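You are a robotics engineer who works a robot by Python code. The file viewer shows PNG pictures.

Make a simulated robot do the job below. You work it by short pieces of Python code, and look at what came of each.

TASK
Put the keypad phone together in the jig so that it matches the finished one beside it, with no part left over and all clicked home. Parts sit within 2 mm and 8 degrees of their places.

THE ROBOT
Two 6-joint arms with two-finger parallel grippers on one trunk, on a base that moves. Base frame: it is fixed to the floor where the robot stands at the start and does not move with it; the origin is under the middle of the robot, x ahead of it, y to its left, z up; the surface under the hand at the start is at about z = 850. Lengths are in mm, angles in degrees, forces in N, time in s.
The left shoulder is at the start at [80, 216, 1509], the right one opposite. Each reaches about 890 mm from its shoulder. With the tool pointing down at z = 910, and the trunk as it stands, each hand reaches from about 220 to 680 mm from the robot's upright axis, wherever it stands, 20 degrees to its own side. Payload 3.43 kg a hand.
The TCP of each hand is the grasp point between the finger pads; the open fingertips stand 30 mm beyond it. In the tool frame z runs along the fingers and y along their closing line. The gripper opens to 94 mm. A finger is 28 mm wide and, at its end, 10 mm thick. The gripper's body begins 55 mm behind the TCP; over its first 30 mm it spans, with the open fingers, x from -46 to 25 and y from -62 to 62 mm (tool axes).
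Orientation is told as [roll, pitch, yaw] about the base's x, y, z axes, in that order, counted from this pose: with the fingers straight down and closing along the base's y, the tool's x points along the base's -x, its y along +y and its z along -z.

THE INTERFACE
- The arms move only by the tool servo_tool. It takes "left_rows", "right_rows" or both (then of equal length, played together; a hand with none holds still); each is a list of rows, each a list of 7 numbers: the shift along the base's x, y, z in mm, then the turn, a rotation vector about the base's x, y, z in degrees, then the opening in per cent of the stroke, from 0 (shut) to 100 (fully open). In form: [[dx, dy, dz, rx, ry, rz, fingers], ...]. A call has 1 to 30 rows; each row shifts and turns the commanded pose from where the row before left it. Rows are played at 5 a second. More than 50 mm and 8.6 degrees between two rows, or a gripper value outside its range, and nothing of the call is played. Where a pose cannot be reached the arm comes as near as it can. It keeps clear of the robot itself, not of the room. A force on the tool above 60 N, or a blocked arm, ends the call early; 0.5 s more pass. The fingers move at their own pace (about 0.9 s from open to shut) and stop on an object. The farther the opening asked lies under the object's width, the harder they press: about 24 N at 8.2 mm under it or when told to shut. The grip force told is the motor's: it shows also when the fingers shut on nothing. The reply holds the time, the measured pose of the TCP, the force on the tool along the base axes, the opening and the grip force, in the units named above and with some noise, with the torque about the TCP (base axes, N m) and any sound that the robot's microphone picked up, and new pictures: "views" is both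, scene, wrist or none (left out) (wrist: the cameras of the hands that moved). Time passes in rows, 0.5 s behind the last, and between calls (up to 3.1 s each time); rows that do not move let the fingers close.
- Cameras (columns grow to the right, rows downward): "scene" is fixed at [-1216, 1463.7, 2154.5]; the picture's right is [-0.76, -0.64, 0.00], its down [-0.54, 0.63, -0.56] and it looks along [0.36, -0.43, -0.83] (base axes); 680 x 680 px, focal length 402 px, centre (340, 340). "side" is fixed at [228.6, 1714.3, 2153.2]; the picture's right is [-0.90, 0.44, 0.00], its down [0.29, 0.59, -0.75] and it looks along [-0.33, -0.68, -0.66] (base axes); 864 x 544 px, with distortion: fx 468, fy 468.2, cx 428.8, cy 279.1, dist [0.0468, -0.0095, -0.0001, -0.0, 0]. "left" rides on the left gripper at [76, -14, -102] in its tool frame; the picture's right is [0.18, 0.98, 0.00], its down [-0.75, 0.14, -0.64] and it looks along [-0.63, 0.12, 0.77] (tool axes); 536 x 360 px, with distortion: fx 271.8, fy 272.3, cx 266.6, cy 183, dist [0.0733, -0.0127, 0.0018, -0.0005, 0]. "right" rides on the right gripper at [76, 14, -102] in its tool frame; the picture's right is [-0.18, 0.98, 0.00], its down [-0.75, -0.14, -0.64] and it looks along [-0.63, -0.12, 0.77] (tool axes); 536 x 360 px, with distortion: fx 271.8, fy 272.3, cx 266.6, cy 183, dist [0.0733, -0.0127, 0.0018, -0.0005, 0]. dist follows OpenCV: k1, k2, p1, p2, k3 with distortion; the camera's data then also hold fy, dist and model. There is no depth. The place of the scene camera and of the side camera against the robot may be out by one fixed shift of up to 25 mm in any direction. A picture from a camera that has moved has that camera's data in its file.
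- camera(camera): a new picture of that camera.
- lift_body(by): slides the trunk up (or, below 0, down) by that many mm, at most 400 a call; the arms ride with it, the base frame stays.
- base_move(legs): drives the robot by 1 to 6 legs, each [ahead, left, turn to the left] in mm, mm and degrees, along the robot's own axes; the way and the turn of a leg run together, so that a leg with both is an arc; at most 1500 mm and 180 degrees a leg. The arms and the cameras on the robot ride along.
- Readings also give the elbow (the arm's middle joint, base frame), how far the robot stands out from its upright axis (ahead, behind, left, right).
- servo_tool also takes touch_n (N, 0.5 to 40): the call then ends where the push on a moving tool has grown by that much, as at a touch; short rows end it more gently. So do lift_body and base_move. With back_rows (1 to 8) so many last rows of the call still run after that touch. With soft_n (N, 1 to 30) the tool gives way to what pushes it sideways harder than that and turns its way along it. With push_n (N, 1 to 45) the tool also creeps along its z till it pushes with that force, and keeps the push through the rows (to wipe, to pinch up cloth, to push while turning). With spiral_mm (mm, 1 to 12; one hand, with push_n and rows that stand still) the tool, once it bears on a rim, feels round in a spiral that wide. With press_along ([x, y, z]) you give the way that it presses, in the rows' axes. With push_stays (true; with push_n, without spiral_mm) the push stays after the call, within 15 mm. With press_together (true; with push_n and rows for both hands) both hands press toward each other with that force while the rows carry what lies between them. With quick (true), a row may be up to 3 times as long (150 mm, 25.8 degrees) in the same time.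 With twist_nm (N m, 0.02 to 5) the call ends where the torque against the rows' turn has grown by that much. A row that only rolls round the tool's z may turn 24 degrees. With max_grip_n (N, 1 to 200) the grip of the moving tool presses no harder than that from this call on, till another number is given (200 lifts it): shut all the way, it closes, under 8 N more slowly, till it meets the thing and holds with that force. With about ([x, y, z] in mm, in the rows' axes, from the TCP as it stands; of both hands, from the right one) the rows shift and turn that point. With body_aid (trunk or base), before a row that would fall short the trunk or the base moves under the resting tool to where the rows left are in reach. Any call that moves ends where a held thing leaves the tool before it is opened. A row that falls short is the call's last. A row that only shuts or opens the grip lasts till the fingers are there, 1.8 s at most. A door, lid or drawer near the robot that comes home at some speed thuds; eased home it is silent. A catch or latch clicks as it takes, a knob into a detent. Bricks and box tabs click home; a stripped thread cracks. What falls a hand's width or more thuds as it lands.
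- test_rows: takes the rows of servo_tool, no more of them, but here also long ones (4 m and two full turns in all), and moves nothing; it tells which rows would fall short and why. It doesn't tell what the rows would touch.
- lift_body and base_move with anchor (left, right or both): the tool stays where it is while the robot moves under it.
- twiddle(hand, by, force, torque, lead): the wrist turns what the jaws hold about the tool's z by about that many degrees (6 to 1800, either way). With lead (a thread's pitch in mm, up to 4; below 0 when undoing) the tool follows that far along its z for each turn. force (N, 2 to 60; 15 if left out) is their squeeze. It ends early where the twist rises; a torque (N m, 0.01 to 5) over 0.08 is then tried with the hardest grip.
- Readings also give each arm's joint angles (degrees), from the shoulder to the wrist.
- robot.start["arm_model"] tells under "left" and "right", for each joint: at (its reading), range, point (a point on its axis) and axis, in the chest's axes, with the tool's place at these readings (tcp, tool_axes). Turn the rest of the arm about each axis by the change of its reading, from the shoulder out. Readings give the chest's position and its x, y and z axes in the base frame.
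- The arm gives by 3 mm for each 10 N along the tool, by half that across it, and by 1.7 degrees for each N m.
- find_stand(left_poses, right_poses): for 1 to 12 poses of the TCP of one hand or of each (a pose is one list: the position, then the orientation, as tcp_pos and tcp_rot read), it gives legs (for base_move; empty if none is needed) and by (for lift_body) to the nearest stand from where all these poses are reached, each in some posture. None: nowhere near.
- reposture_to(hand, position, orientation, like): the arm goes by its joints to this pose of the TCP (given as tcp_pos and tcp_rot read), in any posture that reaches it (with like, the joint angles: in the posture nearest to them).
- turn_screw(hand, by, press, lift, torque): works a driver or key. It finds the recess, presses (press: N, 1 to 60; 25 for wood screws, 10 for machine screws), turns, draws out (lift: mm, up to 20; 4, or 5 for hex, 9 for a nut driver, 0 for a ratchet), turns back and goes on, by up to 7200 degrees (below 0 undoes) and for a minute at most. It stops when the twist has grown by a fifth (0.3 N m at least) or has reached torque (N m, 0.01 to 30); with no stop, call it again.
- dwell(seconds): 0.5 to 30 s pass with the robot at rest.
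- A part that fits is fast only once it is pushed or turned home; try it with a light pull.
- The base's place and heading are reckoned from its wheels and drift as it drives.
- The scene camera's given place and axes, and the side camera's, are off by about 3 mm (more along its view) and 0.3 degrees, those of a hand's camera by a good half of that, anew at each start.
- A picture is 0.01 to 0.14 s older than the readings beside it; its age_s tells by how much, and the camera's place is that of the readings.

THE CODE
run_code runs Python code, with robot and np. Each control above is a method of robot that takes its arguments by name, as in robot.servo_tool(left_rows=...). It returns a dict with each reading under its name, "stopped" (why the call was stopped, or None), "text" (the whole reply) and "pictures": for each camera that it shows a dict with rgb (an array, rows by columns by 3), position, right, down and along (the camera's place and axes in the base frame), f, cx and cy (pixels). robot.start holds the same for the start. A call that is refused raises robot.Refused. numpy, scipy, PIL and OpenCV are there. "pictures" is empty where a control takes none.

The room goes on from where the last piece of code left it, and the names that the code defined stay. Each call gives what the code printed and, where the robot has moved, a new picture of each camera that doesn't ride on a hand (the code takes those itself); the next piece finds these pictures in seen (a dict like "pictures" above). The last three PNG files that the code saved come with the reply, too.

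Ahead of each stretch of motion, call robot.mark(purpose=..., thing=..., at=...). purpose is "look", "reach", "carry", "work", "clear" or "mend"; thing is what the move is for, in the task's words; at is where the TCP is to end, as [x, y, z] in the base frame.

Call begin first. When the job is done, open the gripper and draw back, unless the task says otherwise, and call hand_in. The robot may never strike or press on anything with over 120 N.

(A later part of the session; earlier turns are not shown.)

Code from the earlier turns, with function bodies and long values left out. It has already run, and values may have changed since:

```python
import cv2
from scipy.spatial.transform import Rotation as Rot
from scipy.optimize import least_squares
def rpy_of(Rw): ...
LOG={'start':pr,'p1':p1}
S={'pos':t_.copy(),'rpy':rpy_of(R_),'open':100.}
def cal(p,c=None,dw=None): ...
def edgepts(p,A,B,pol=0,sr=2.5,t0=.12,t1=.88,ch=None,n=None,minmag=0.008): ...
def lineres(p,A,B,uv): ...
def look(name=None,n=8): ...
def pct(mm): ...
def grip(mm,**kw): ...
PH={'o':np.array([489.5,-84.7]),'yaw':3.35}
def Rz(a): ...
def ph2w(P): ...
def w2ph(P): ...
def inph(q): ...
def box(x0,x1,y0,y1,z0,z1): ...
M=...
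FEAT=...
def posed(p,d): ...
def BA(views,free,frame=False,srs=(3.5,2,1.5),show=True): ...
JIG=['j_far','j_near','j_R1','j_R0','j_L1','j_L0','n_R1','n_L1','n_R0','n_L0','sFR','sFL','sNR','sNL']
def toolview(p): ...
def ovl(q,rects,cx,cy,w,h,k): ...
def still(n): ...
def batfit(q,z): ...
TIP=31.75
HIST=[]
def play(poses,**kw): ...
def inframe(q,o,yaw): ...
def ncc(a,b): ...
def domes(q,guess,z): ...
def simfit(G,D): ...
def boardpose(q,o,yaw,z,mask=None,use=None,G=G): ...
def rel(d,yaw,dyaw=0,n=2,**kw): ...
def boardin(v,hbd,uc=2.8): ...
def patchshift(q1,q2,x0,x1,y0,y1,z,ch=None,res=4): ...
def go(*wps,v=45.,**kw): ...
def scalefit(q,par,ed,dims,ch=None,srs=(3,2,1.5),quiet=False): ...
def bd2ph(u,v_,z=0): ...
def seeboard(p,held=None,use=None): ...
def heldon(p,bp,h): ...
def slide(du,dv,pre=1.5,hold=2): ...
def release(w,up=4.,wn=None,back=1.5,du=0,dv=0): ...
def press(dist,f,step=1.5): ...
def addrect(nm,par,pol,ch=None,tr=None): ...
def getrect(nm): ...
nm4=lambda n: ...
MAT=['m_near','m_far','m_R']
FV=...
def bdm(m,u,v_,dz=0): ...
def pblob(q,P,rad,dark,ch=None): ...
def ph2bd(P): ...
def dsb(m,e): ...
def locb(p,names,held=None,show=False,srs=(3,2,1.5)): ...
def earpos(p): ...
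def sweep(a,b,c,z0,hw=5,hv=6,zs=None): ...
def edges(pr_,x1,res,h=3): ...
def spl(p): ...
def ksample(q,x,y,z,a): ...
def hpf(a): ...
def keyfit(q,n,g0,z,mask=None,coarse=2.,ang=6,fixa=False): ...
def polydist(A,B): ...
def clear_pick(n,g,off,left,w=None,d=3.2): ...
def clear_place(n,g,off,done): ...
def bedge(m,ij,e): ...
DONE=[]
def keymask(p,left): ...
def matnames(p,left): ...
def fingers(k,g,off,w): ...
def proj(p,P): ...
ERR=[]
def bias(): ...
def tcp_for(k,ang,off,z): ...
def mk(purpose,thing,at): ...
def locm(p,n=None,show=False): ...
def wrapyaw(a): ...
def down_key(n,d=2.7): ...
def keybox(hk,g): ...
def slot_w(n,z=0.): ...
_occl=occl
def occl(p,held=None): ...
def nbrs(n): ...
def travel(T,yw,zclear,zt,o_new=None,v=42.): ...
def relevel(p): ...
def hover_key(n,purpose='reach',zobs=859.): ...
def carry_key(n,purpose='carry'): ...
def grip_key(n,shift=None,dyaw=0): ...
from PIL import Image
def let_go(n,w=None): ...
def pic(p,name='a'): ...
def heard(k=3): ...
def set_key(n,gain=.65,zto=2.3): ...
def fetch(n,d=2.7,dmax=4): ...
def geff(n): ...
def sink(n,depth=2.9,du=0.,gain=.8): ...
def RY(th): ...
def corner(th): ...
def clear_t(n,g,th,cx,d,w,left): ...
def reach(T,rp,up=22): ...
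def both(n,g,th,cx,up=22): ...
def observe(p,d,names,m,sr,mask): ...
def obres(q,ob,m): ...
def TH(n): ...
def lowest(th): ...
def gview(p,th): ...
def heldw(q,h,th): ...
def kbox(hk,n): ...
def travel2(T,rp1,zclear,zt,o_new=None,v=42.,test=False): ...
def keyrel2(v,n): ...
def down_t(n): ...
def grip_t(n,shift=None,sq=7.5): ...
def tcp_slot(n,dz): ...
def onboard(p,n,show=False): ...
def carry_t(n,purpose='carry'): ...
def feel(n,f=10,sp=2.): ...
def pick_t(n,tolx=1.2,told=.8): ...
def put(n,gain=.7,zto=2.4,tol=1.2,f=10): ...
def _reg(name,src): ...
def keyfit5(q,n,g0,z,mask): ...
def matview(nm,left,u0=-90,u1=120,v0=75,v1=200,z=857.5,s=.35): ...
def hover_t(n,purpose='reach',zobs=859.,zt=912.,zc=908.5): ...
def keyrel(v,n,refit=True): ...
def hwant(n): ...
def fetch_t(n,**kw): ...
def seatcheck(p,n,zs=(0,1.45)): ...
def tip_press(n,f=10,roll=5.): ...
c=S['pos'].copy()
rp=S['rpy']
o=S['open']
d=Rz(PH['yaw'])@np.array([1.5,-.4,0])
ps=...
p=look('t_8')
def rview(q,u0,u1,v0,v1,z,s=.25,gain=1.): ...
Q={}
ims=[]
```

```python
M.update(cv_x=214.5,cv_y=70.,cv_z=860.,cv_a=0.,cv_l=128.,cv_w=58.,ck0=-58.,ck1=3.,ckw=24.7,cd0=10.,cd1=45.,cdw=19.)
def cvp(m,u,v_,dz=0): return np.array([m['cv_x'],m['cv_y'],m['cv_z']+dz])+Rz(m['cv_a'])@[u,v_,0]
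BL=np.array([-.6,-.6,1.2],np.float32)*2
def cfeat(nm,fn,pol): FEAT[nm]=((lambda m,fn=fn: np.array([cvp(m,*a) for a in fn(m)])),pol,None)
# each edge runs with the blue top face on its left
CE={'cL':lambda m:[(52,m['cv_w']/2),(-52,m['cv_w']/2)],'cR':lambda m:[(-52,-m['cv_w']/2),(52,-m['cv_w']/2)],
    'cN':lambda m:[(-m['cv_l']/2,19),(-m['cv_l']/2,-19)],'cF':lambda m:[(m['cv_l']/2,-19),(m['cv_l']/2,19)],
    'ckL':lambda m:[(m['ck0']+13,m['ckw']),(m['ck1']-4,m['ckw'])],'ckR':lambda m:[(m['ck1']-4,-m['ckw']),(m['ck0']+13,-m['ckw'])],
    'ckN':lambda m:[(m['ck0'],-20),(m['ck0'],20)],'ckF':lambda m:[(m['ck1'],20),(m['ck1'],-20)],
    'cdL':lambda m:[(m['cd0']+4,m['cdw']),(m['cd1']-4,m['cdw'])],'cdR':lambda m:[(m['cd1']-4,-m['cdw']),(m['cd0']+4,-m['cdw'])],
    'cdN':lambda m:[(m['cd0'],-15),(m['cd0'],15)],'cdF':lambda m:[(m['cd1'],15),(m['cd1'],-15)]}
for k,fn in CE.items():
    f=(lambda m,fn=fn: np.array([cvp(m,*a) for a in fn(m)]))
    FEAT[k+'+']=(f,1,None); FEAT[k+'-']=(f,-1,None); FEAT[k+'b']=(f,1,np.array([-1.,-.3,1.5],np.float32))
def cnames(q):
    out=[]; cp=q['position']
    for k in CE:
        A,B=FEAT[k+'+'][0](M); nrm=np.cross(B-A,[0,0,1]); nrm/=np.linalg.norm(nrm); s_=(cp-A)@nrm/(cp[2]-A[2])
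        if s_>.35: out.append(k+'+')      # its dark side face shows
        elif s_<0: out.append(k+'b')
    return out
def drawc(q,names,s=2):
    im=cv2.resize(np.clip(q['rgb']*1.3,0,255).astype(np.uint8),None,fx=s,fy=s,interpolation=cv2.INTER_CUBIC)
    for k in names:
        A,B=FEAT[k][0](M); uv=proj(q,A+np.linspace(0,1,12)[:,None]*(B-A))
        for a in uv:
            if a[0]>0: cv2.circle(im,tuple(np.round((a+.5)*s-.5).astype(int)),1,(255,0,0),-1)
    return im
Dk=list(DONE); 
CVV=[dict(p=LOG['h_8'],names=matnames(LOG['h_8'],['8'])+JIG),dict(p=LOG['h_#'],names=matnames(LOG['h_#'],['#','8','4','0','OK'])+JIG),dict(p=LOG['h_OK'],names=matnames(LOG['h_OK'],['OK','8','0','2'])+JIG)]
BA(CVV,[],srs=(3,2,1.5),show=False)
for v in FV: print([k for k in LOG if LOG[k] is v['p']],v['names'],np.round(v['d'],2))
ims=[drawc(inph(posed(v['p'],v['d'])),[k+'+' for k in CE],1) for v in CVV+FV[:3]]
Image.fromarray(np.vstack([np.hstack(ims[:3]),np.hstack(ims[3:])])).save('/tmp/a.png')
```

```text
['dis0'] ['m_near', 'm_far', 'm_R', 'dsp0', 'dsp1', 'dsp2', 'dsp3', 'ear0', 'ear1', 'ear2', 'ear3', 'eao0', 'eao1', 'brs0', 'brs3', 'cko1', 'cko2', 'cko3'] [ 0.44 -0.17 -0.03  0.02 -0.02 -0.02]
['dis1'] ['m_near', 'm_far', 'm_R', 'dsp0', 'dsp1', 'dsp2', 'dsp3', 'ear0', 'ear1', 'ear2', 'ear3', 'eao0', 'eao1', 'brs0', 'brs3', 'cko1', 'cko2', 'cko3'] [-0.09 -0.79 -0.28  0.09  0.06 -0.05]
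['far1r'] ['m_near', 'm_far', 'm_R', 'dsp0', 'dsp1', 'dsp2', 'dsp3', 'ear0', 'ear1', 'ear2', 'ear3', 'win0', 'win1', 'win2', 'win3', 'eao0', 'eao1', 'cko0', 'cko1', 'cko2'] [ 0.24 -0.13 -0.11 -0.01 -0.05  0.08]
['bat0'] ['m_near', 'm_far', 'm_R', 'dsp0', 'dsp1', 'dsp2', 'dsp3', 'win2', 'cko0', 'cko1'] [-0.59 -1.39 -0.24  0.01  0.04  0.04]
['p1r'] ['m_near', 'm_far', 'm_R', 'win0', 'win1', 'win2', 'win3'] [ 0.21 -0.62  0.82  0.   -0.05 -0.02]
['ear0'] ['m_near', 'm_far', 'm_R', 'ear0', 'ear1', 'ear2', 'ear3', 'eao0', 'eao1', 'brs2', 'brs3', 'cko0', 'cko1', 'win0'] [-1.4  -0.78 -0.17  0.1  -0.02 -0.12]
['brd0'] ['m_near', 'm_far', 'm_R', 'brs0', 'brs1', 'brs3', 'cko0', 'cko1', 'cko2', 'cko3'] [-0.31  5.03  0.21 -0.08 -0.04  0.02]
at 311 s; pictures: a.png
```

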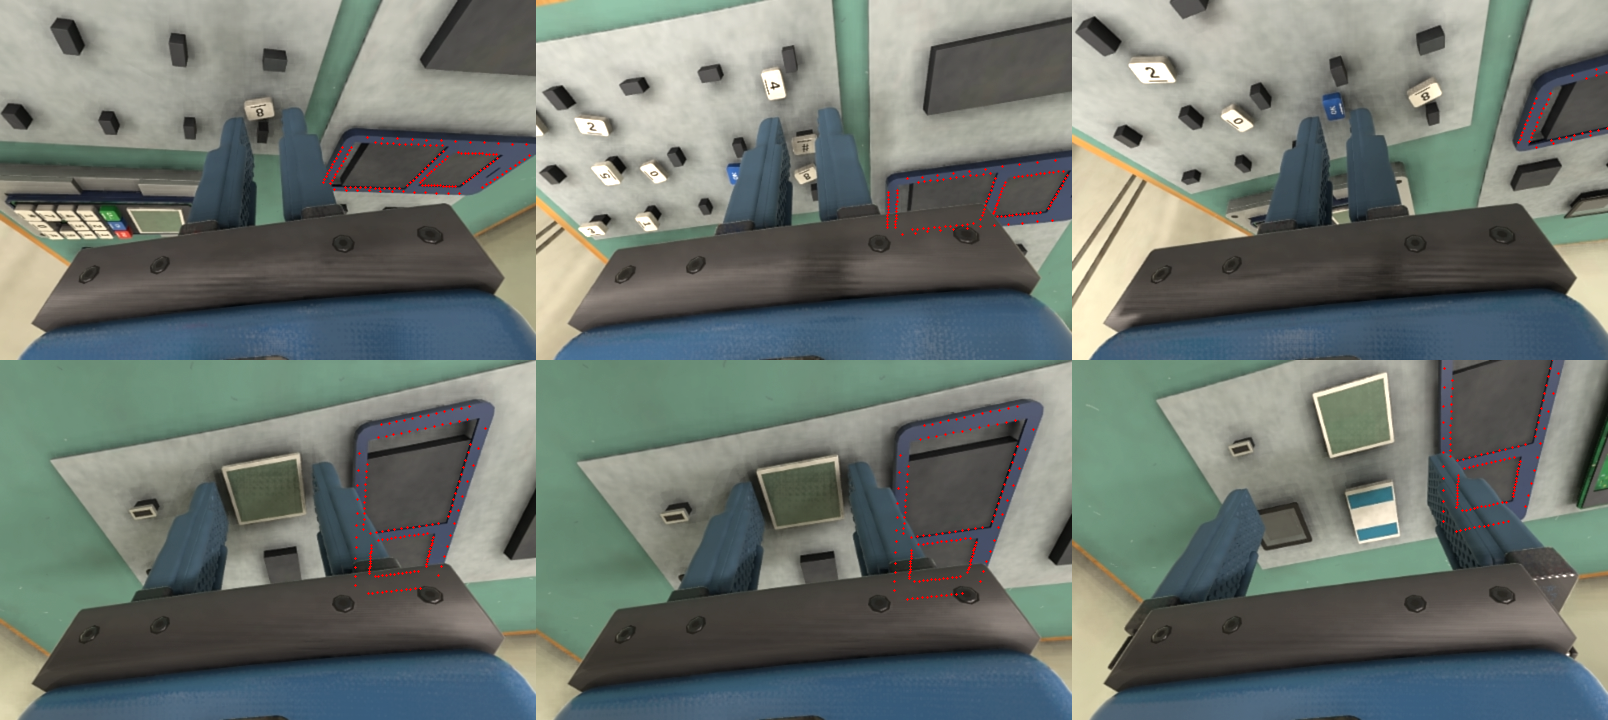

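```python
DONE_=list(DONE); DONE.clear()
V2=[]
for v in CVV+[FV[i] for i in (0,1,2,3,5)]:
    q=inph(posed(v['p'],v['d'])); V2.append(dict(p=v['p'],d=v['d'].copy(),names=[n for n in v['names'] if not n.startswith('cko')]+cnames(q)))
free=['cv_x','cv_y','cv_z','cv_a','cv_l','cv_w','ck0','ck1','ckw','cd0','cd1','cdw']
BA(V2,free,srs=(3,2,1.5,1.2),show=False); print({k:round(M[k],2) for k in free})
for v in V2:
    q=inph(posed(v['p'],v['d'])); print(np.round(v['d'],2),[(nm,round(float(np.median(lineres(q,*FEAT[nm][0](M),uv))),2)) for nm,uv in v['ob'] if nm[0]=='c'])
DONE[:]=DONE_
ims=[]
for v in [V2[i] for i in (0,3,5,6)]:
    q=inph(posed(v['p'],v['d'])); im=rview(q,135,295,25,115,M['cv_z'],.2,1.4)
    for k in CE:
        A,B=FEAT[k+'+'][0](M)
        for a in A+np.linspace(0,1,10)[:,None]*(B-A): cv2.circle(im,(int(round((a[0]-135)/.2)),int(round((115-a[1])/.2))),1,(255,0,0),-1)
    ims.append(im)
Image.fromarray(np.vstack([np.hstack(ims[:2]),np.hstack(ims[2:])])).save('/tmp/a.png')
```

```text
{'cv_x': 214.88, 'cv_y': 69.96, 'cv_z': 860.12, 'cv_a': -0.03, 'cv_l': 130.14, 'cv_w': 60.33, 'ck0': -58.26, 'ck1': 3.28, 'ckw': 24.74, 'cd0': 10.26, 'cd1': 45.11, 'cdw': 19.43}
[ 0.41  0.57 -0.71 -0.22 -0.1   0.14] [('cL+', 0.33), ('cRb', -0.77), ('cN+', 0.04), ('cFb', -0.04), ('ckLb', 0.13), ('ckR+', -0.16), ('ckNb', -0.01), ('ckF+', -0.09), ('cdLb', 0.04), ('cdR+', -0.15), ('cdNb', 0.09), ('cdF+', -0.1)]
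[-0.54 -0.26 -0.78 -0.19 -0.02  0.04] [('cL+', 0.26), ('cRb', -0.52), ('ckLb', 0.24), ('ckNb', 0.03), ('ckF+', -0.0), ('cdLb', 0.18), ('cdR+', -0.22), ('cdNb', 0.06), ('cdF+', 0.05)]
[-0.23  0.49 -0.82 -0.31  0.01  0.07] [('cL+', 0.07), ('cRb', -0.39), ('cN+', -0.0), ('ckLb', 0.25), ('ckR+', -0.19), ('ckNb', 0.01)]
[ 0.4  -0.14 -0.02 -0.01 -0.03  0.01] [('cLb', -0.24), ('cN+', 0.01), ('ckL+', -0.16), ('ckRb', -0.14), ('ckNb', 0.05), ('ckF+', -0.06), ('cdL+', -0.08), ('cdNb', 0.02)]
[-0.11 -0.77 -0.31  0.06  0.06 -0.02] [('cLb', -0.25), ('cN+', -0.01), ('ckL+', -0.09), ('ckRb', -0.04), ('ckNb', 0.01), ('ckF+', -0.06), ('cdL+', -0.05), ('cdNb', -0.02)]
[ 0.25 -0.12 -0.09 -0.01 -0.04  0.07] [('cLb', -0.18), ('ckL+', -0.1), ('ckRb', 0.0), ('ckF+', -0.08), ('cdL+', -0.09), ('cdNb', -0.06)]
[-0.5  -1.45 -0.16  0.04  0.05 -0.02] [('cR+', 0.48), ('cFb', 0.05), ('ckRb', 0.26), ('ckFb', 0.4), ('cdRb', 0.16)]
[-1.38 -0.76 -0.32  0.05 -0.11 -0.1 ] [('cR+', 0.2), ('cFb', -0.11), ('ckRb', 0.24), ('ckF+', -0.01), ('cdRb', 0.17), ('cdNb', 0.02), ('cdF+', 0.01)]
at 311 s; pictures: a.png
```

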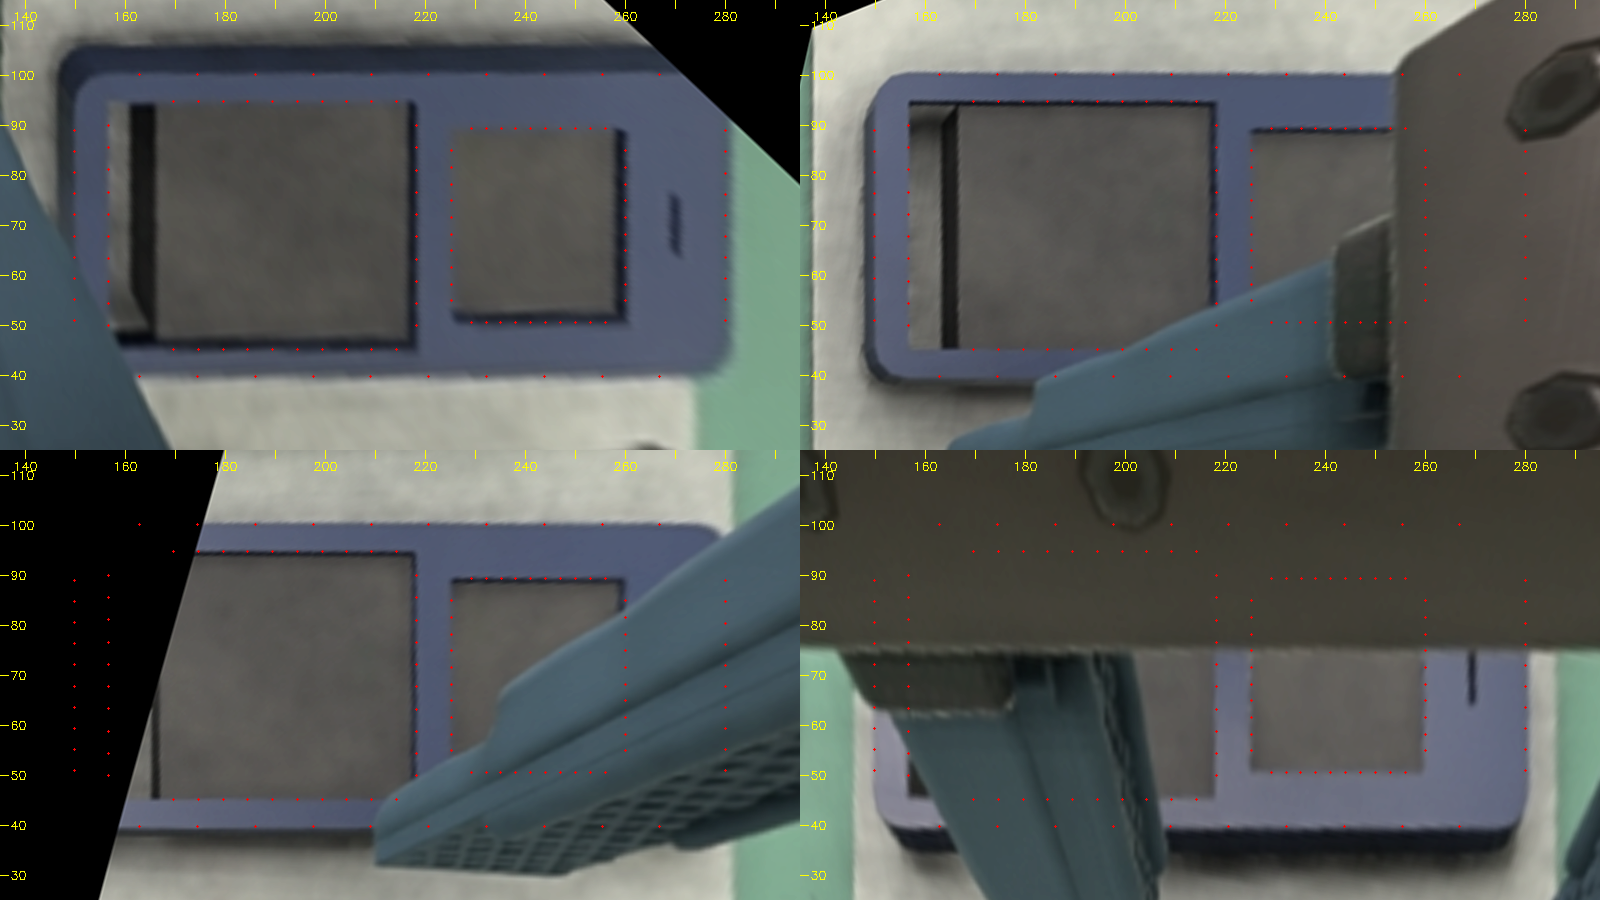

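```python
import re
print([(re.search(r't: ([\d.]+)',t).group(1),re.search(r'heard: [^\n]*',t).group(0)) for t in HIST if 'heard' in t])
def locc(p,extra=()):
    dn=list(DONE); DONE.clear()
    v=dict(p=p,names=MAT+list(extra)+cnames(inph(cal(p)))); BA([v],[],srs=(4,3,2,1.5),show=False); DONE[:]=dn; q=v['q']=posed(p,v['d']); S['v']=v
    e=q['T']-p['cmd']; ERR.append(e); yaw=rpy_of(q['TR'])[2]; h=(ph2w(cvp(M,0,0))-q['T'])@Rz(yaw); S['h']=np.r_[h,M['cv_a']+PH['yaw']-yaw]
    qi=inph(q); print([(nm,round(float(np.median(lineres(qi,*FEAT[nm][0](M),uv))),2)) for nm,uv in v['ob'] if nm in FEAT])
    print(' cover in hand',np.round(S['h'],2),'depth',round(TIP+h[2],2),'true-cmd',np.round(e,2),'rpy',np.round(rpy_of(q['TR']),2)); return v
ERR.clear(); ERR.append(np.array([1.,.8,-.5]))
CD=5.; Tg=ph2w(cvp(M,0,0,TIP-CD)); mk('reach','front cover',Tg)
travel2(Tg+[0,0,CD+5]-bias(),[0,0,PH['yaw']+M['cv_a']],912.,916.,pct(72)); print(heard(1))
p=look('h_cov'); locc(p); relevel(p); pic(p)
```

```text
[('48.5', 'heard: snap'), ('61.9', 'heard: snap'), ('76.1', 'heard: snap'), ('87.9', 'heard: snap'), ('90.8', 'heard: pop'), ('100.7', 'heard: snap'), ('112.3', 'heard: snap'), ('125.4', 'heard: snap'), ('138.2', 'heard: snap'), ('173.5', 'heard: snap'), ('186.7', 'heard: snap'), ('198.3', 'heard: snap'), ('209.4', 'heard: snap'), ('218.9', 'heard: snap'), ('232.7', 'heard: snap'), ('253.4', 'heard: snap'), ('270.1', 'heard: snap'), ('281.9', 'heard: snap'), ('295.7', 'heard: snap'), ('310.9', 'heard: snap')]
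t 313.6 | pos [702.7, -2.1, 896.5] F [-0.4, 0.3, -0.5] T [-0.01, 0.02, 0.02] w 72.7 gf 0.0 q6 -86.9 trunk 80.0
[]
cam-read [ 0.62 -1.33  0.02] read-cmd [ 1.99  0.4  -0.65] rpy cam [-0.02  0.21  3.39] read [0.  0.3 3.3]
[('m_far', -0.02), ('m_R', -0.1), ('cLb', 0.13), ('cRb', 0.18), ('cFb', -0.02), ('ckNb', -0.03), ('ckF+', -0.06), ('cdNb', 0.04), ('cdF+', 0.07)]
 cover in hand [ -1.92   0.29 -36.34  -0.07] depth -4.59 true-cmd [ 2.49  0.26 -0.69] rpy [-0.12  0.12  3.4 ]
 relevel [-0.01  0.26  0.02]
at 314 s; pictures: scene, side, a.png
```

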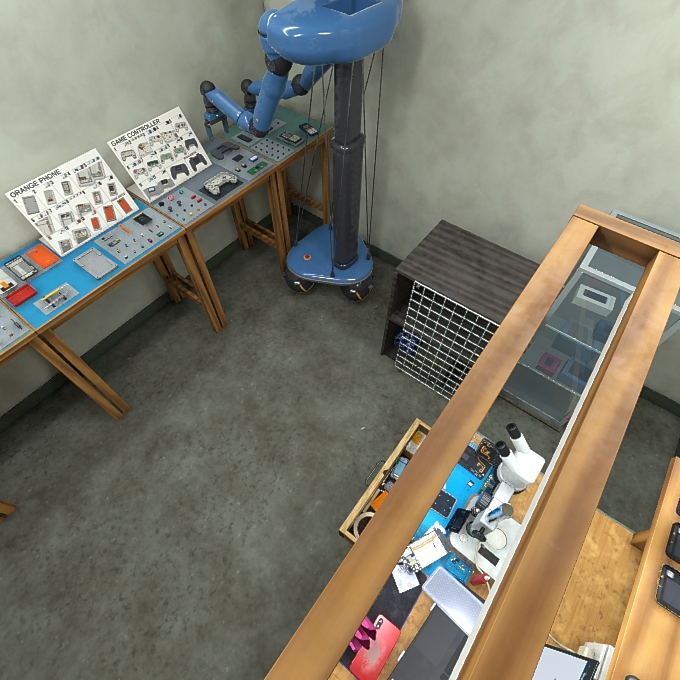

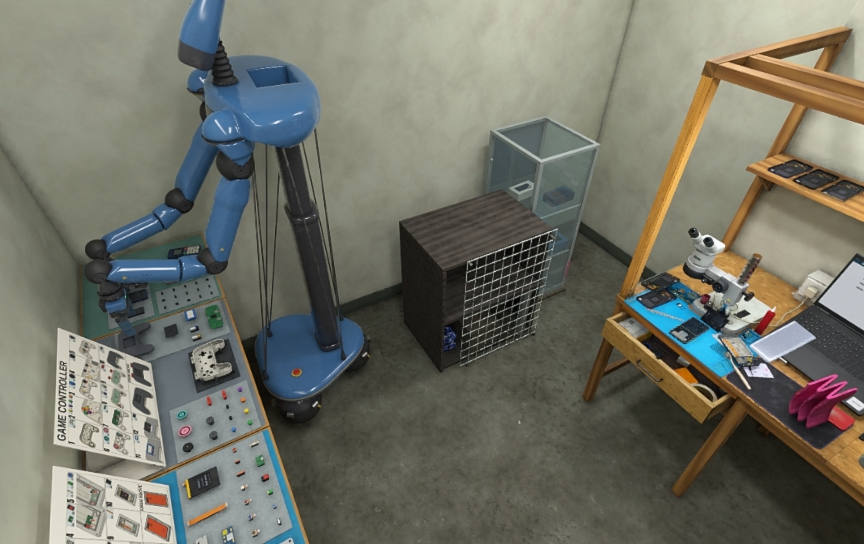

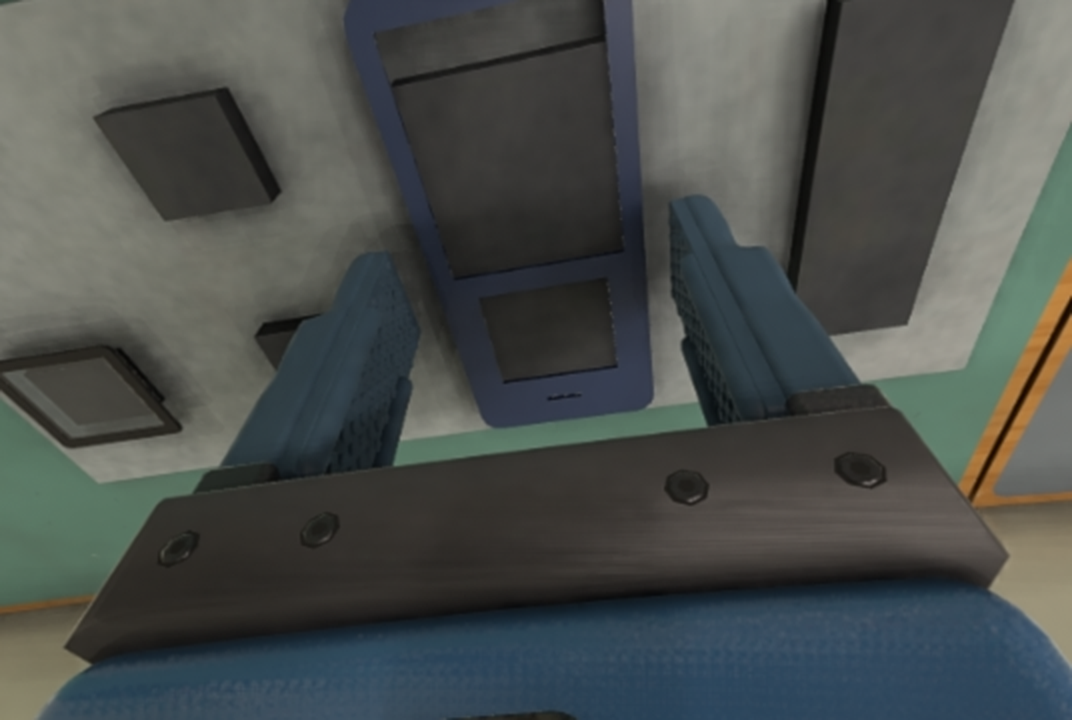

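```python
T=ph2w(cvp(M,0,0,TIP-5.3))-ERR[-1]*.85; c=S['pos']; dz=c[2]-T[2]; rp=[0,0,PH['yaw']+M['cv_a']]
r=play([(np.r_[T[:2],c[2]-dz*f_],rp,S['open']) for f_ in (.15,.45,.75,.93,1.)],touch_n=4.)
p=look('g_cov'); locc(p)
if not r['stopped'] and abs(S['h'][1])<2.5 and 3.8<TIP+S['h'][2]<7:
    grip(52); p=look('i_cov')
pic(p)
```

```text
t 315.1 | pos [701.4, -1.5, 886.2] F [0.5, -1.1, 0.3] T [-0.01, 0.05, 0.02] w 72.7 gf 0.1 q6 -84.5 trunk 80.0
cam-read [0.29 1.32 1.09] read-cmd [ 2.25  0.78 -0.96] rpy cam [ 0.49 -0.31  3.38] read [0.3 0.  3.2]
[('m_near', -0.08), ('m_far', -0.01), ('m_R', -0.2), ('cLb', 0.43), ('cRb', 0.35), ('ckNb', -0.01), ('ckF+', -0.01), ('cdNb', 0.0), ('cdF+', 0.06)]
 cover in hand [ -0.25  -1.54 -25.76  -0.04] depth 5.99 true-cmd [ 2.27  1.78 -1.28] rpy [ 0.29 -0.43  3.37]
t 315.9 | pos [700.5, -1.4, 886.0] F [0.0, -0.1, -0.2] T [0.04, 0.0, 0.01] w 60.4 gf 20.5 q6 -84.6 trunk 80.0
cam-read [-0.08  0.13  0.55] read-cmd [ 1.35  0.88 -1.16] rpy cam [ 0.35 -0.25  3.44] read [ 0.2 -0.1  3.4]
at 316 s; pictures: scene, side, a.png
```

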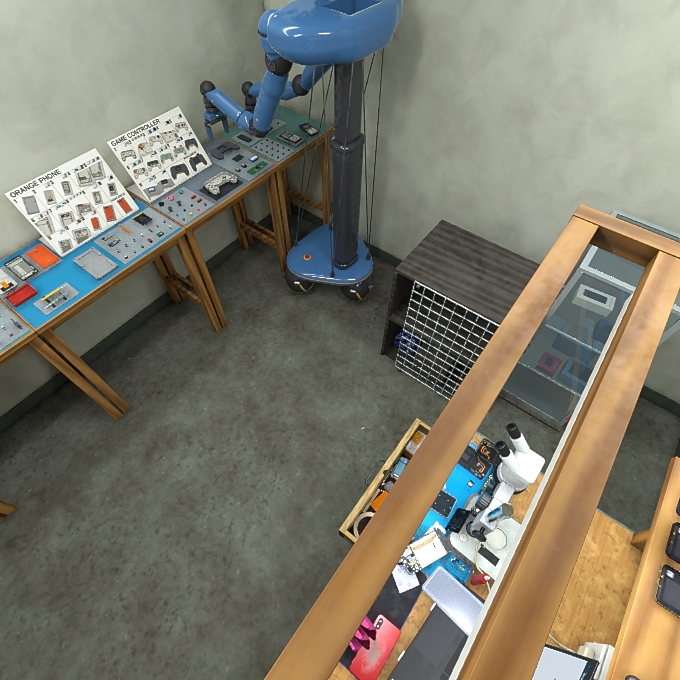

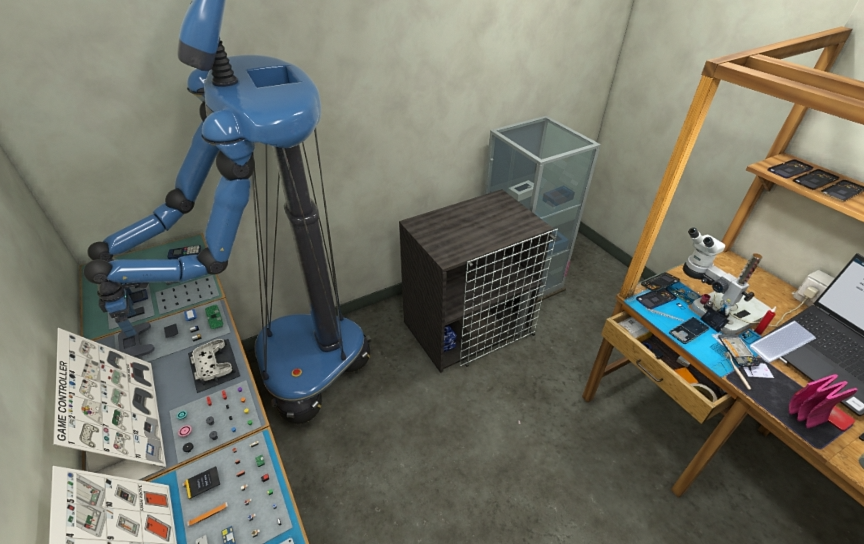

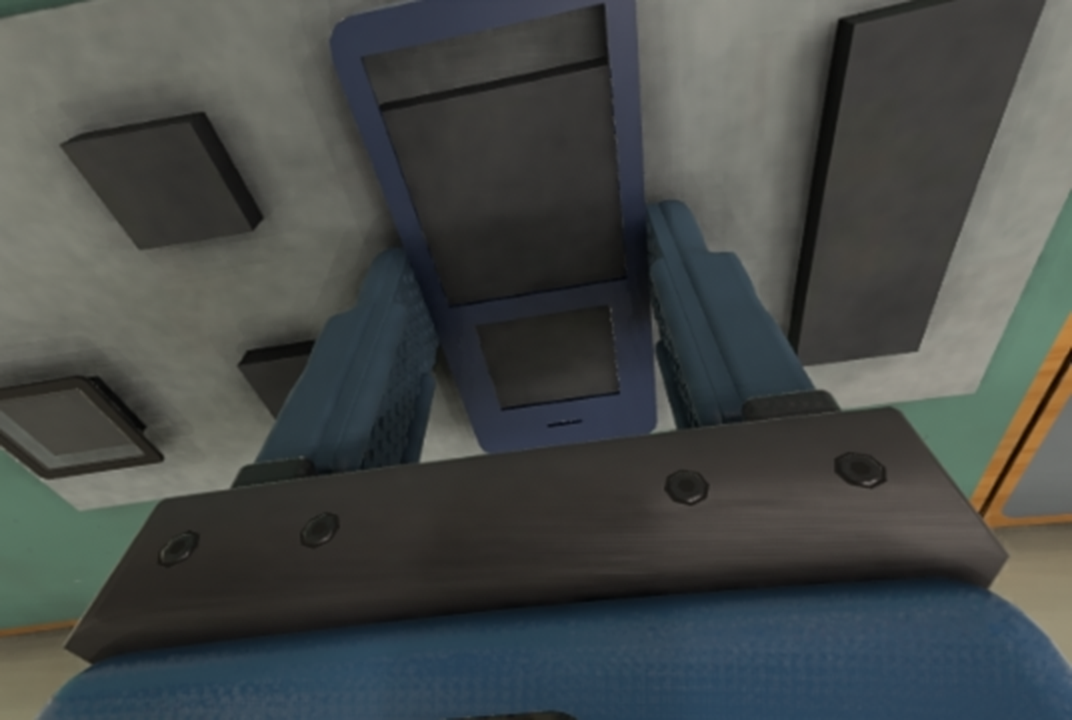

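```python
def covfit(q,x0,mask,free=(0,1,2,3),names=None,srs=(3,2,1.5,1.2),show=True):
    """cover pose (x,y,z,yaw,pitch,roll) in the frame of camera q"""
    x0=np.array(x0,float); fr=list(free)
    def seg(k,x):
        R_=Rot.from_euler('xyz',[x[5],x[4],x[3]],degrees=True).as_matrix(); return np.array([x[:3]+R_@[a[0],a[1],0] for a in CE[k](M)])
    for sr in srs:
        ob=[]
        for k in (names or CE):
            A,B=seg(k,x0); nrm=np.cross(B-A,[0,0,1]); nrm/=np.linalg.norm(nrm); s_=(q['position']-A)@nrm/(q['position'][2]-A[2])
            if 0<=s_<=.35: continue
            uv=edgepts(q,A,B,1,sr,0,1,ch=None if s_>0 else np.array([-1.,-.3,1.5],np.float32))
            if len(uv): uv=uv[[3<u<532 and 3<v_<356 and not mask[int(round(v_)),int(round(u))] for u,v_ in uv]]
            if len(uv)>=5: ob.append((k,uv))
        def f(y):
            x=x0.copy(); x[fr]=y
            return np.concatenate([lineres(q,*seg(k,x),uv)/np.sqrt(len(uv))*3 for k,uv in ob]+[.01*(y-x0[fr])])
        x0[fr]=least_squares(f,x0[fr],loss='soft_l1',f_scale=.3).x
    if show: print(np.round(x0,2),[(k,round(float(np.median(lineres(q,*seg(k,x0),uv))),2)) for k,uv in ob])
    return x0
M['cv_w']=60.9
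p=LOG['i_cov']; qh=toolview(p); mk_=_occl(p)
hc=covfit(qh,[0,0,-25.8,0,0,0],mk_); covfit(qh,hc,mk_,(0,1,2,3,4)); covfit(qh,hc,mk_,(0,1,3))
covfit(toolview(LOG['g_cov']),[0,-1.5,-25.8,0,0,0],_occl(LOG['g_cov']))
print(np.round(qh['position'],1))
# finished phone
FQ=[]
for nm in('c_#','s_#','c_6','s_6','c_8','c_2'):
    p_=LOG[nm]; dn=list(DONE); DONE.clear(); v=dict(p=p_,names=JIG,held=box(-15,15,-9,9,28,36)); BA([v],[],srs=(2,1.5),show=False); DONE[:]=dn; FQ.append(inph(posed(p_,v['d'])))
ims=[rview(q,-90,90,-170,-80,862,.25,1.4) for q in FQ]
Image.fromarray(np.vstack([np.hstack(ims[:2]),np.hstack(ims[2:4]),np.hstack(ims[4:])])).save('/tmp/a.png')
```

```text
[  0.38  -0.3  -25.66  -0.11   0.     0.  ] [('cL', -0.08), ('cR', 0.06), ('ckN', -0.07), ('ckF', -0.12), ('cdN', 0.08), ('cdF', 0.15)]
[  0.28  -0.25 -25.39  -0.16   0.46   0.  ] [('cL', -0.21), ('cR', -0.09), ('ckN', -0.1), ('ckF', -0.04), ('cdN', 0.03), ('cdF', -0.06)]
[  0.38  -0.29 -25.66  -0.12   0.     0.  ] [('cL', -0.03), ('cR', 0.07), ('ckN', -0.07), ('ckF', -0.12), ('cdN', 0.08), ('cdF', 0.15)]
[ -0.34  -1.75 -26.04  -0.17   0.     0.  ] [('cL', 0.07), ('cR', 0.1), ('ckN', -0.03), ('ckF', -0.14), ('cdN', 0.02), ('cdF', 0.25)]
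[-75.2  14.2 101.4]
at 316 s; pictures: a.png
```

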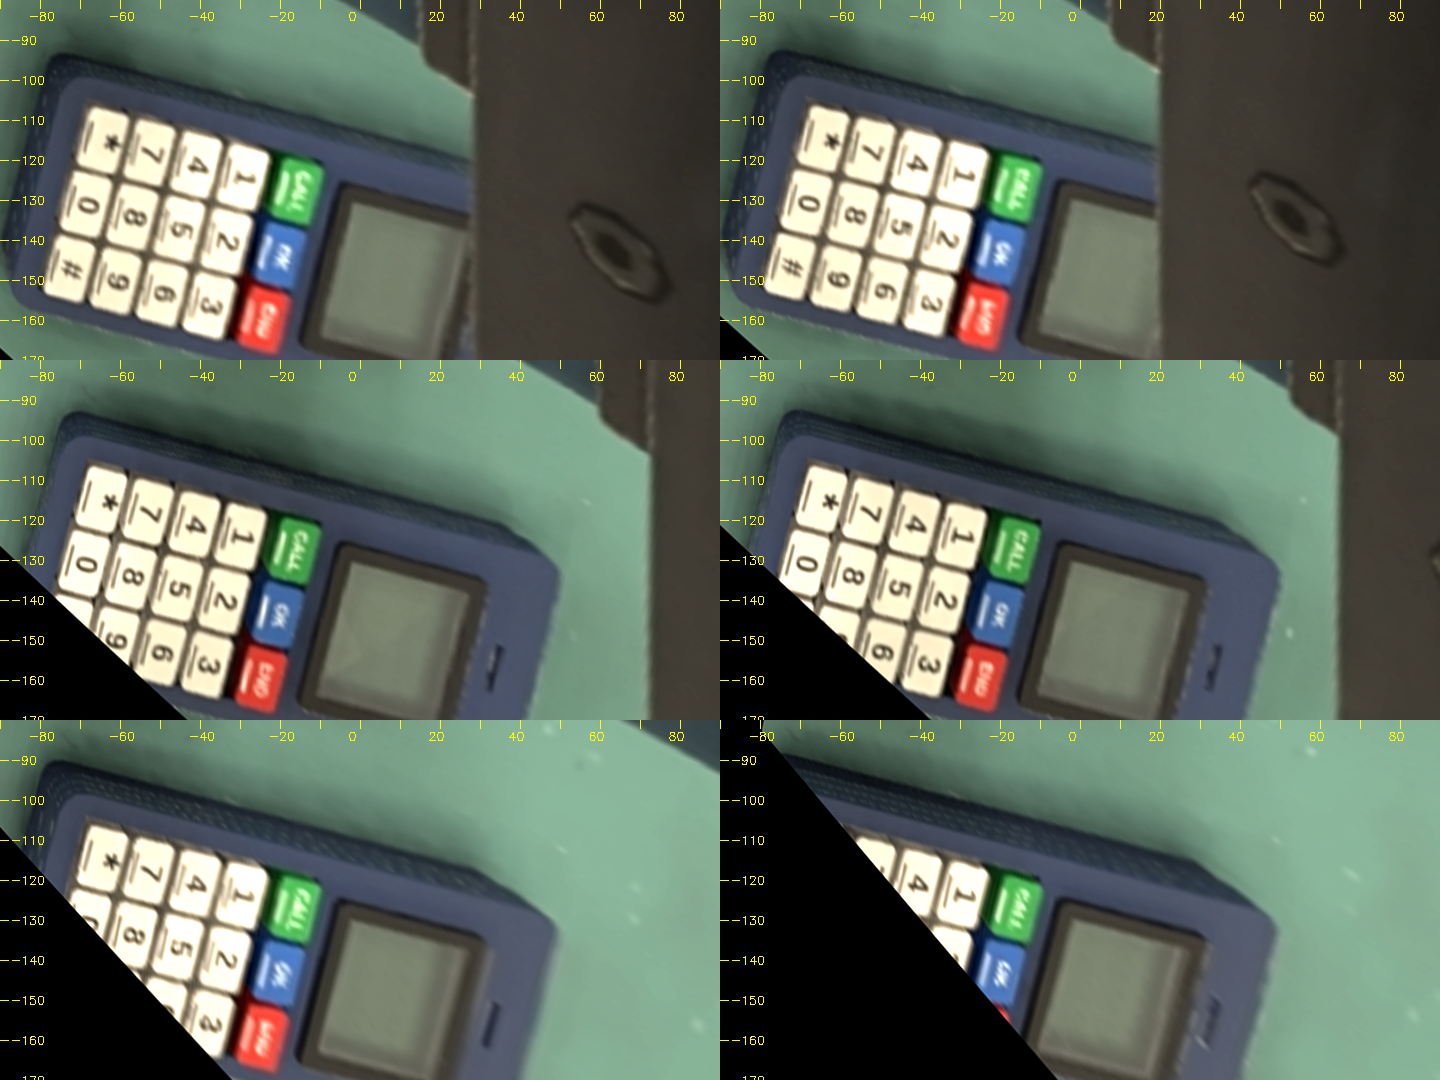

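```python
S['hc']=np.array([.33,-.25,-25.6,-.12,0,0])
_occl0=_occl
def _occl(p,held=None):
    m=_occl0(p,held)
    return m|p['xmask'] if 'xmask' in p else m
def covmask(p,h):
    q=toolview(p); m=np.zeros((360,536),np.uint8); R_=Rz(h[3])
    def poly(u0,u1,w,z):
        e=np.linspace(0,1,20)[:,None]; C=np.array([[u0,-w,z],[u1,-w,z],[u1,w,z],[u0,w,z]]); P=np.vstack([C[i]+e*(C[(i+1)%4]-C[i]) for i in range(4)])@R_.T+h[:3]
        return np.round(proj(q,P)).astype(np.int32)
    cv2.fillConvexPoly(m,cv2.convexHull(np.vstack([poly(-66,66,31.2,0),poly(-66,66,31.2,-8.5)])),1)
    a=np.zeros_like(m); b=np.zeros_like(m); cv2.fillPoly(a,[poly(M['ck0']+.5,M['ck1']-.5,M['ckw']-.5,0)],1); cv2.fillPoly(b,[poly(M['ck0']+.5,M['ck1']-.5,M['ckw']-.5,-2)],1)
    return (cv2.dilate(m,np.ones((3,3),np.uint8))>0)&~((a>0)&(b>0))
CZ=870.5; CU=2.5
def oncover(p,refit=True):
    h=S['hc']; h2=covfit(toolview(p),h,_occl0(p),(0,1,3),names=['cL','cR','ckN','ckF'],show=False)
    p['xmask']=covmask(p,h); v=dict(p=p,names=JIG+['K'+m for m in DONE],held=None); BA([v],[],srs=(3,2),show=False); BA([v],['bx','by','ba'],srs=(1.5,1.5),show=False); q=v['q']=posed(p,v['d']); S['v']=v
    P=w2ph(heldw(q,h,0)); e=ph2bd(P)-[CU,0,0]; e[2]=P[2]-CZ; rp=rpy_of(q['TR']); ey=rp[2]+h[3]-PH['yaw']-M['ba']
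    print(' board',np.round([M['bx'],M['by'],M['ba']],2),[a for a,_ in v['ob']],'| slip',np.round((h2-h)[[0,1,3]],2),'| COVER OFF SEAT',np.round(e,2),'yaw',round(ey,2),'roll,pitch',np.round(rp[:2],2),'| true-cmd',np.round(q['T']-p['cmd'],2))
    S['e']=e; S['ey']=ey; return q['T']-p['cmd']
def tcp_cov(dz):
    a=PH['yaw']+M['ba']-S['hc'][3]; P=bdm(M,CU,0); P[2]=CZ+dz
    return ph2w(P)-Rz(a)@S['hc'][:3],a
M.update(bx=-2.6,by=.35,ba=-.1)
S['rpy']=np.array([.25,-.2,3.4])
T,a=tcp_cov(9.); mk('carry','front cover',tcp_cov(0)[0])
travel2(T-np.array([1.3,1.,-.6]),[0,0,a],903.,918.,v=40); print(heard(1))
p=look('c_cov'); ERR.clear(); ERR.append(oncover(p)); pic(p)
```

```text
t 319.0 | pos [491.2, -84.0, 904.6] F [0.3, 0.4, 0.5] T [-0.02, 0.01, 0.0] w 60.4 gf 21.3 q6 -105.0 trunk 80.0
[]
cam-read [-1.5  -0.44  0.6 ] read-cmd [ 2.12  0.88 -1.1 ] rpy cam [ 0.06 -0.01  3.34] read [0.1 0.1 3.4]
 board [-2.29  0.32 -0.13] ['j_R1', 'j_R0', 'j_L0', 'n_R0', 'n_L0', 'KEND', 'KCALL', 'K9', 'K*', 'K6', 'K#', 'K7', 'K4', 'K3', 'K5', 'KOK', 'K0', 'K2', 'K8'] | slip [-0.14 -0.    0.16] | COVER OFF SEAT [-0.2  -0.69  8.31] yaw -0.03 roll,pitch [ 0.09 -0.  ] | true-cmd [ 1.45  0.24 -1.29]
at 319 s; pictures: scene, side, a.png
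```

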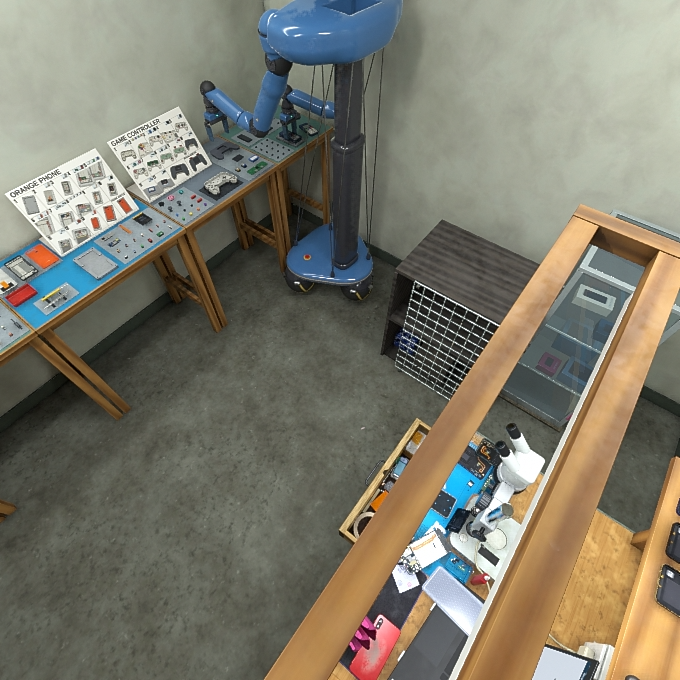

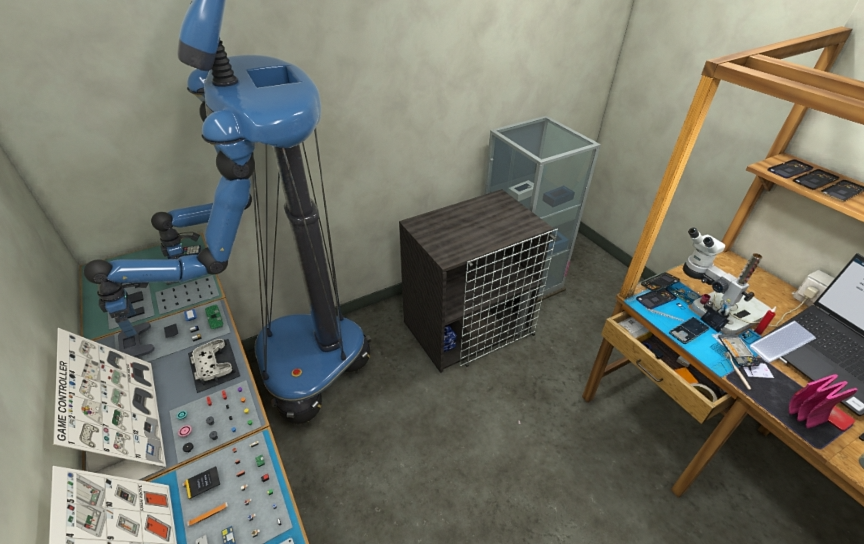

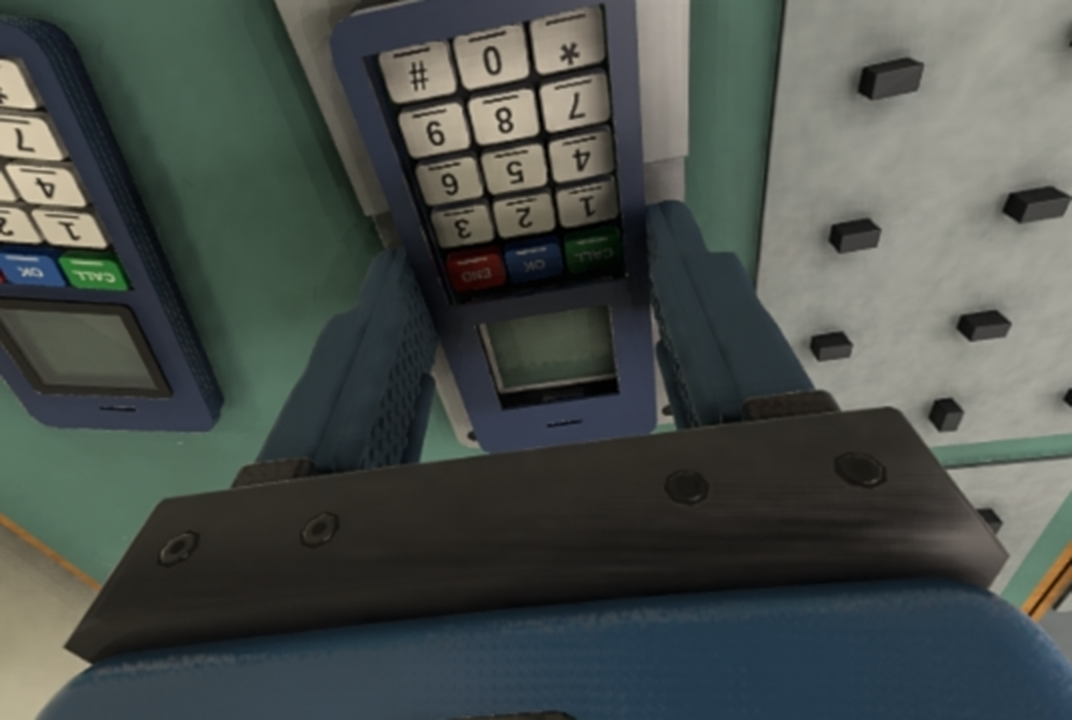

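```python
e=S['e']; c=S['pos']+Rz(PH['yaw'])@np.r_[-e[:2]*.7,0]; rp=S['rpy']; o=S['open']
r=play([(c-[0,0,z],rp,o) for z in (.5,2.,3.5,4.7,5.5)],touch_n=3.); print(heard(1))
p=look('s_cov'); ERR.append(oncover(p)); pic(p)
```

```text
t 320.2 | pos [490.3, -84.2, 899.2] F [-0.2, -0.1, -0.2] T [0.0, -0.03, 0.0] w 60.4 gf 20.5 q6 -104.0 trunk 80.0
[]
cam-read [-0.96  0.66  0.77] read-cmd [ 1.11  0.19 -1.  ] rpy cam [0.07 0.09 3.41] read [0.1 0.1 3.4]
 board [-2.33  0.32 -0.15] ['j_R1', 'j_R0', 'j_L0', 'n_R0', 'n_L0', 'KEND', 'KCALL', 'K9', 'K*', 'K6', 'K#', 'K7', 'K4', 'K1', 'K3', 'K5', 'KOK', 'K0', 'K2', 'K8'] | slip [-0.09  0.01  0.18] | COVER OFF SEAT [ 0.37 -0.07  3.29] yaw -0.03 roll,pitch [0.11 0.04] | true-cmd [ 1.85  0.4  -0.81]
at 320 s; pictures: scene, side, a.png
```

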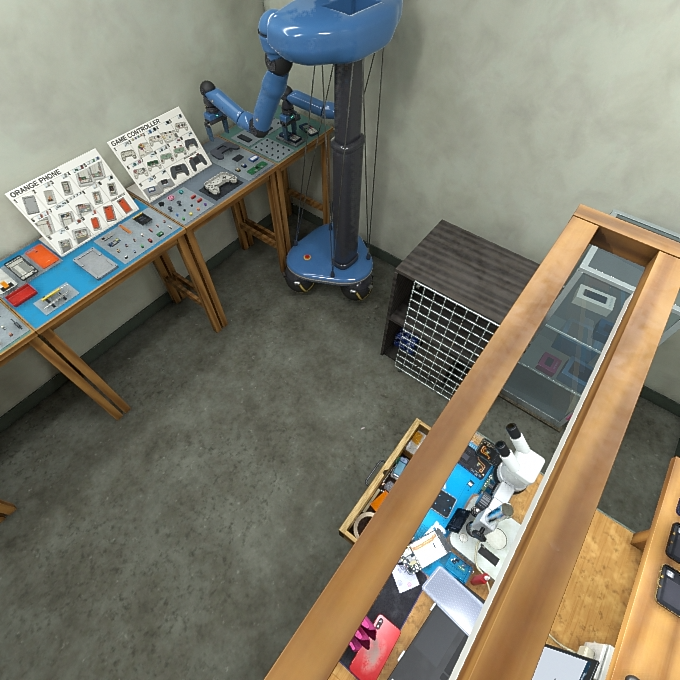

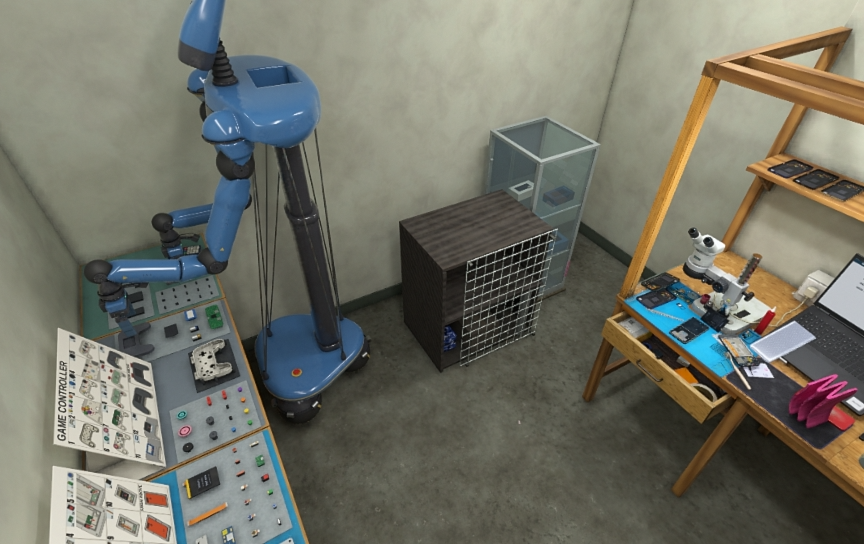

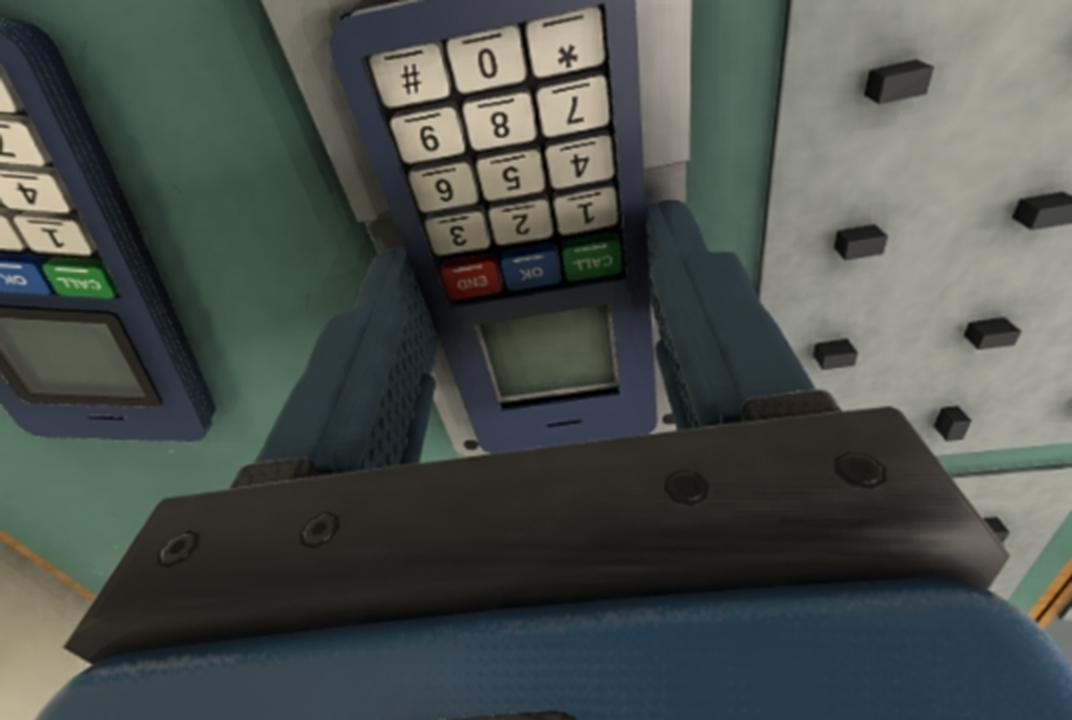

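```python
mk('work','front cover',tcp_cov(0)[0])
r=play(still(2),push_n=24,spiral_mm=2.); print(heard(1))
p=look('f_cov'); oncover(p); pic(p)
```

```text
t 322.1 | pos [490.8, -83.8, 896.8] F [-3.4, -0.2, 2.2] T [0.09, -0.09, -0.01] w 60.4 gf 20.6 q6 -103.6 trunk 80.0
   >> the right tool went since the first touch: [0.1, -0.4, 0.0] | heard: snap | stopped in row 2 (right hand): it sank and bears again, or is held from two sides; the commanded pose is now the measured one
['heard: snap']
cam-read [0.08 0.65 0.96] read-cmd [0. 0. 0.] rpy cam [-0.09  0.12  3.4 ] read [-0.1  0.2  3.5]
 board [-2.22  0.42 -0.07] ['j_R1', 'j_R0', 'j_L0', 'n_R0', 'n_L0', 'KEND', 'KCALL', 'K9', 'K*', 'K6', 'K#', 'K7', 'K4', 'K1', 'K3', 'K5', 'KOK', 'K0', 'K2', 'K8'] | slip [ 0.05 -0.04  0.08] | COVER OFF SEAT [ 0.2  -0.35 -0.52] yaw -0.11 roll,pitch [-0.01  0.12] | true-cmd [ 0.23 -0.32 -1.22]
at 322 s; pictures: scene, side, a.png
```

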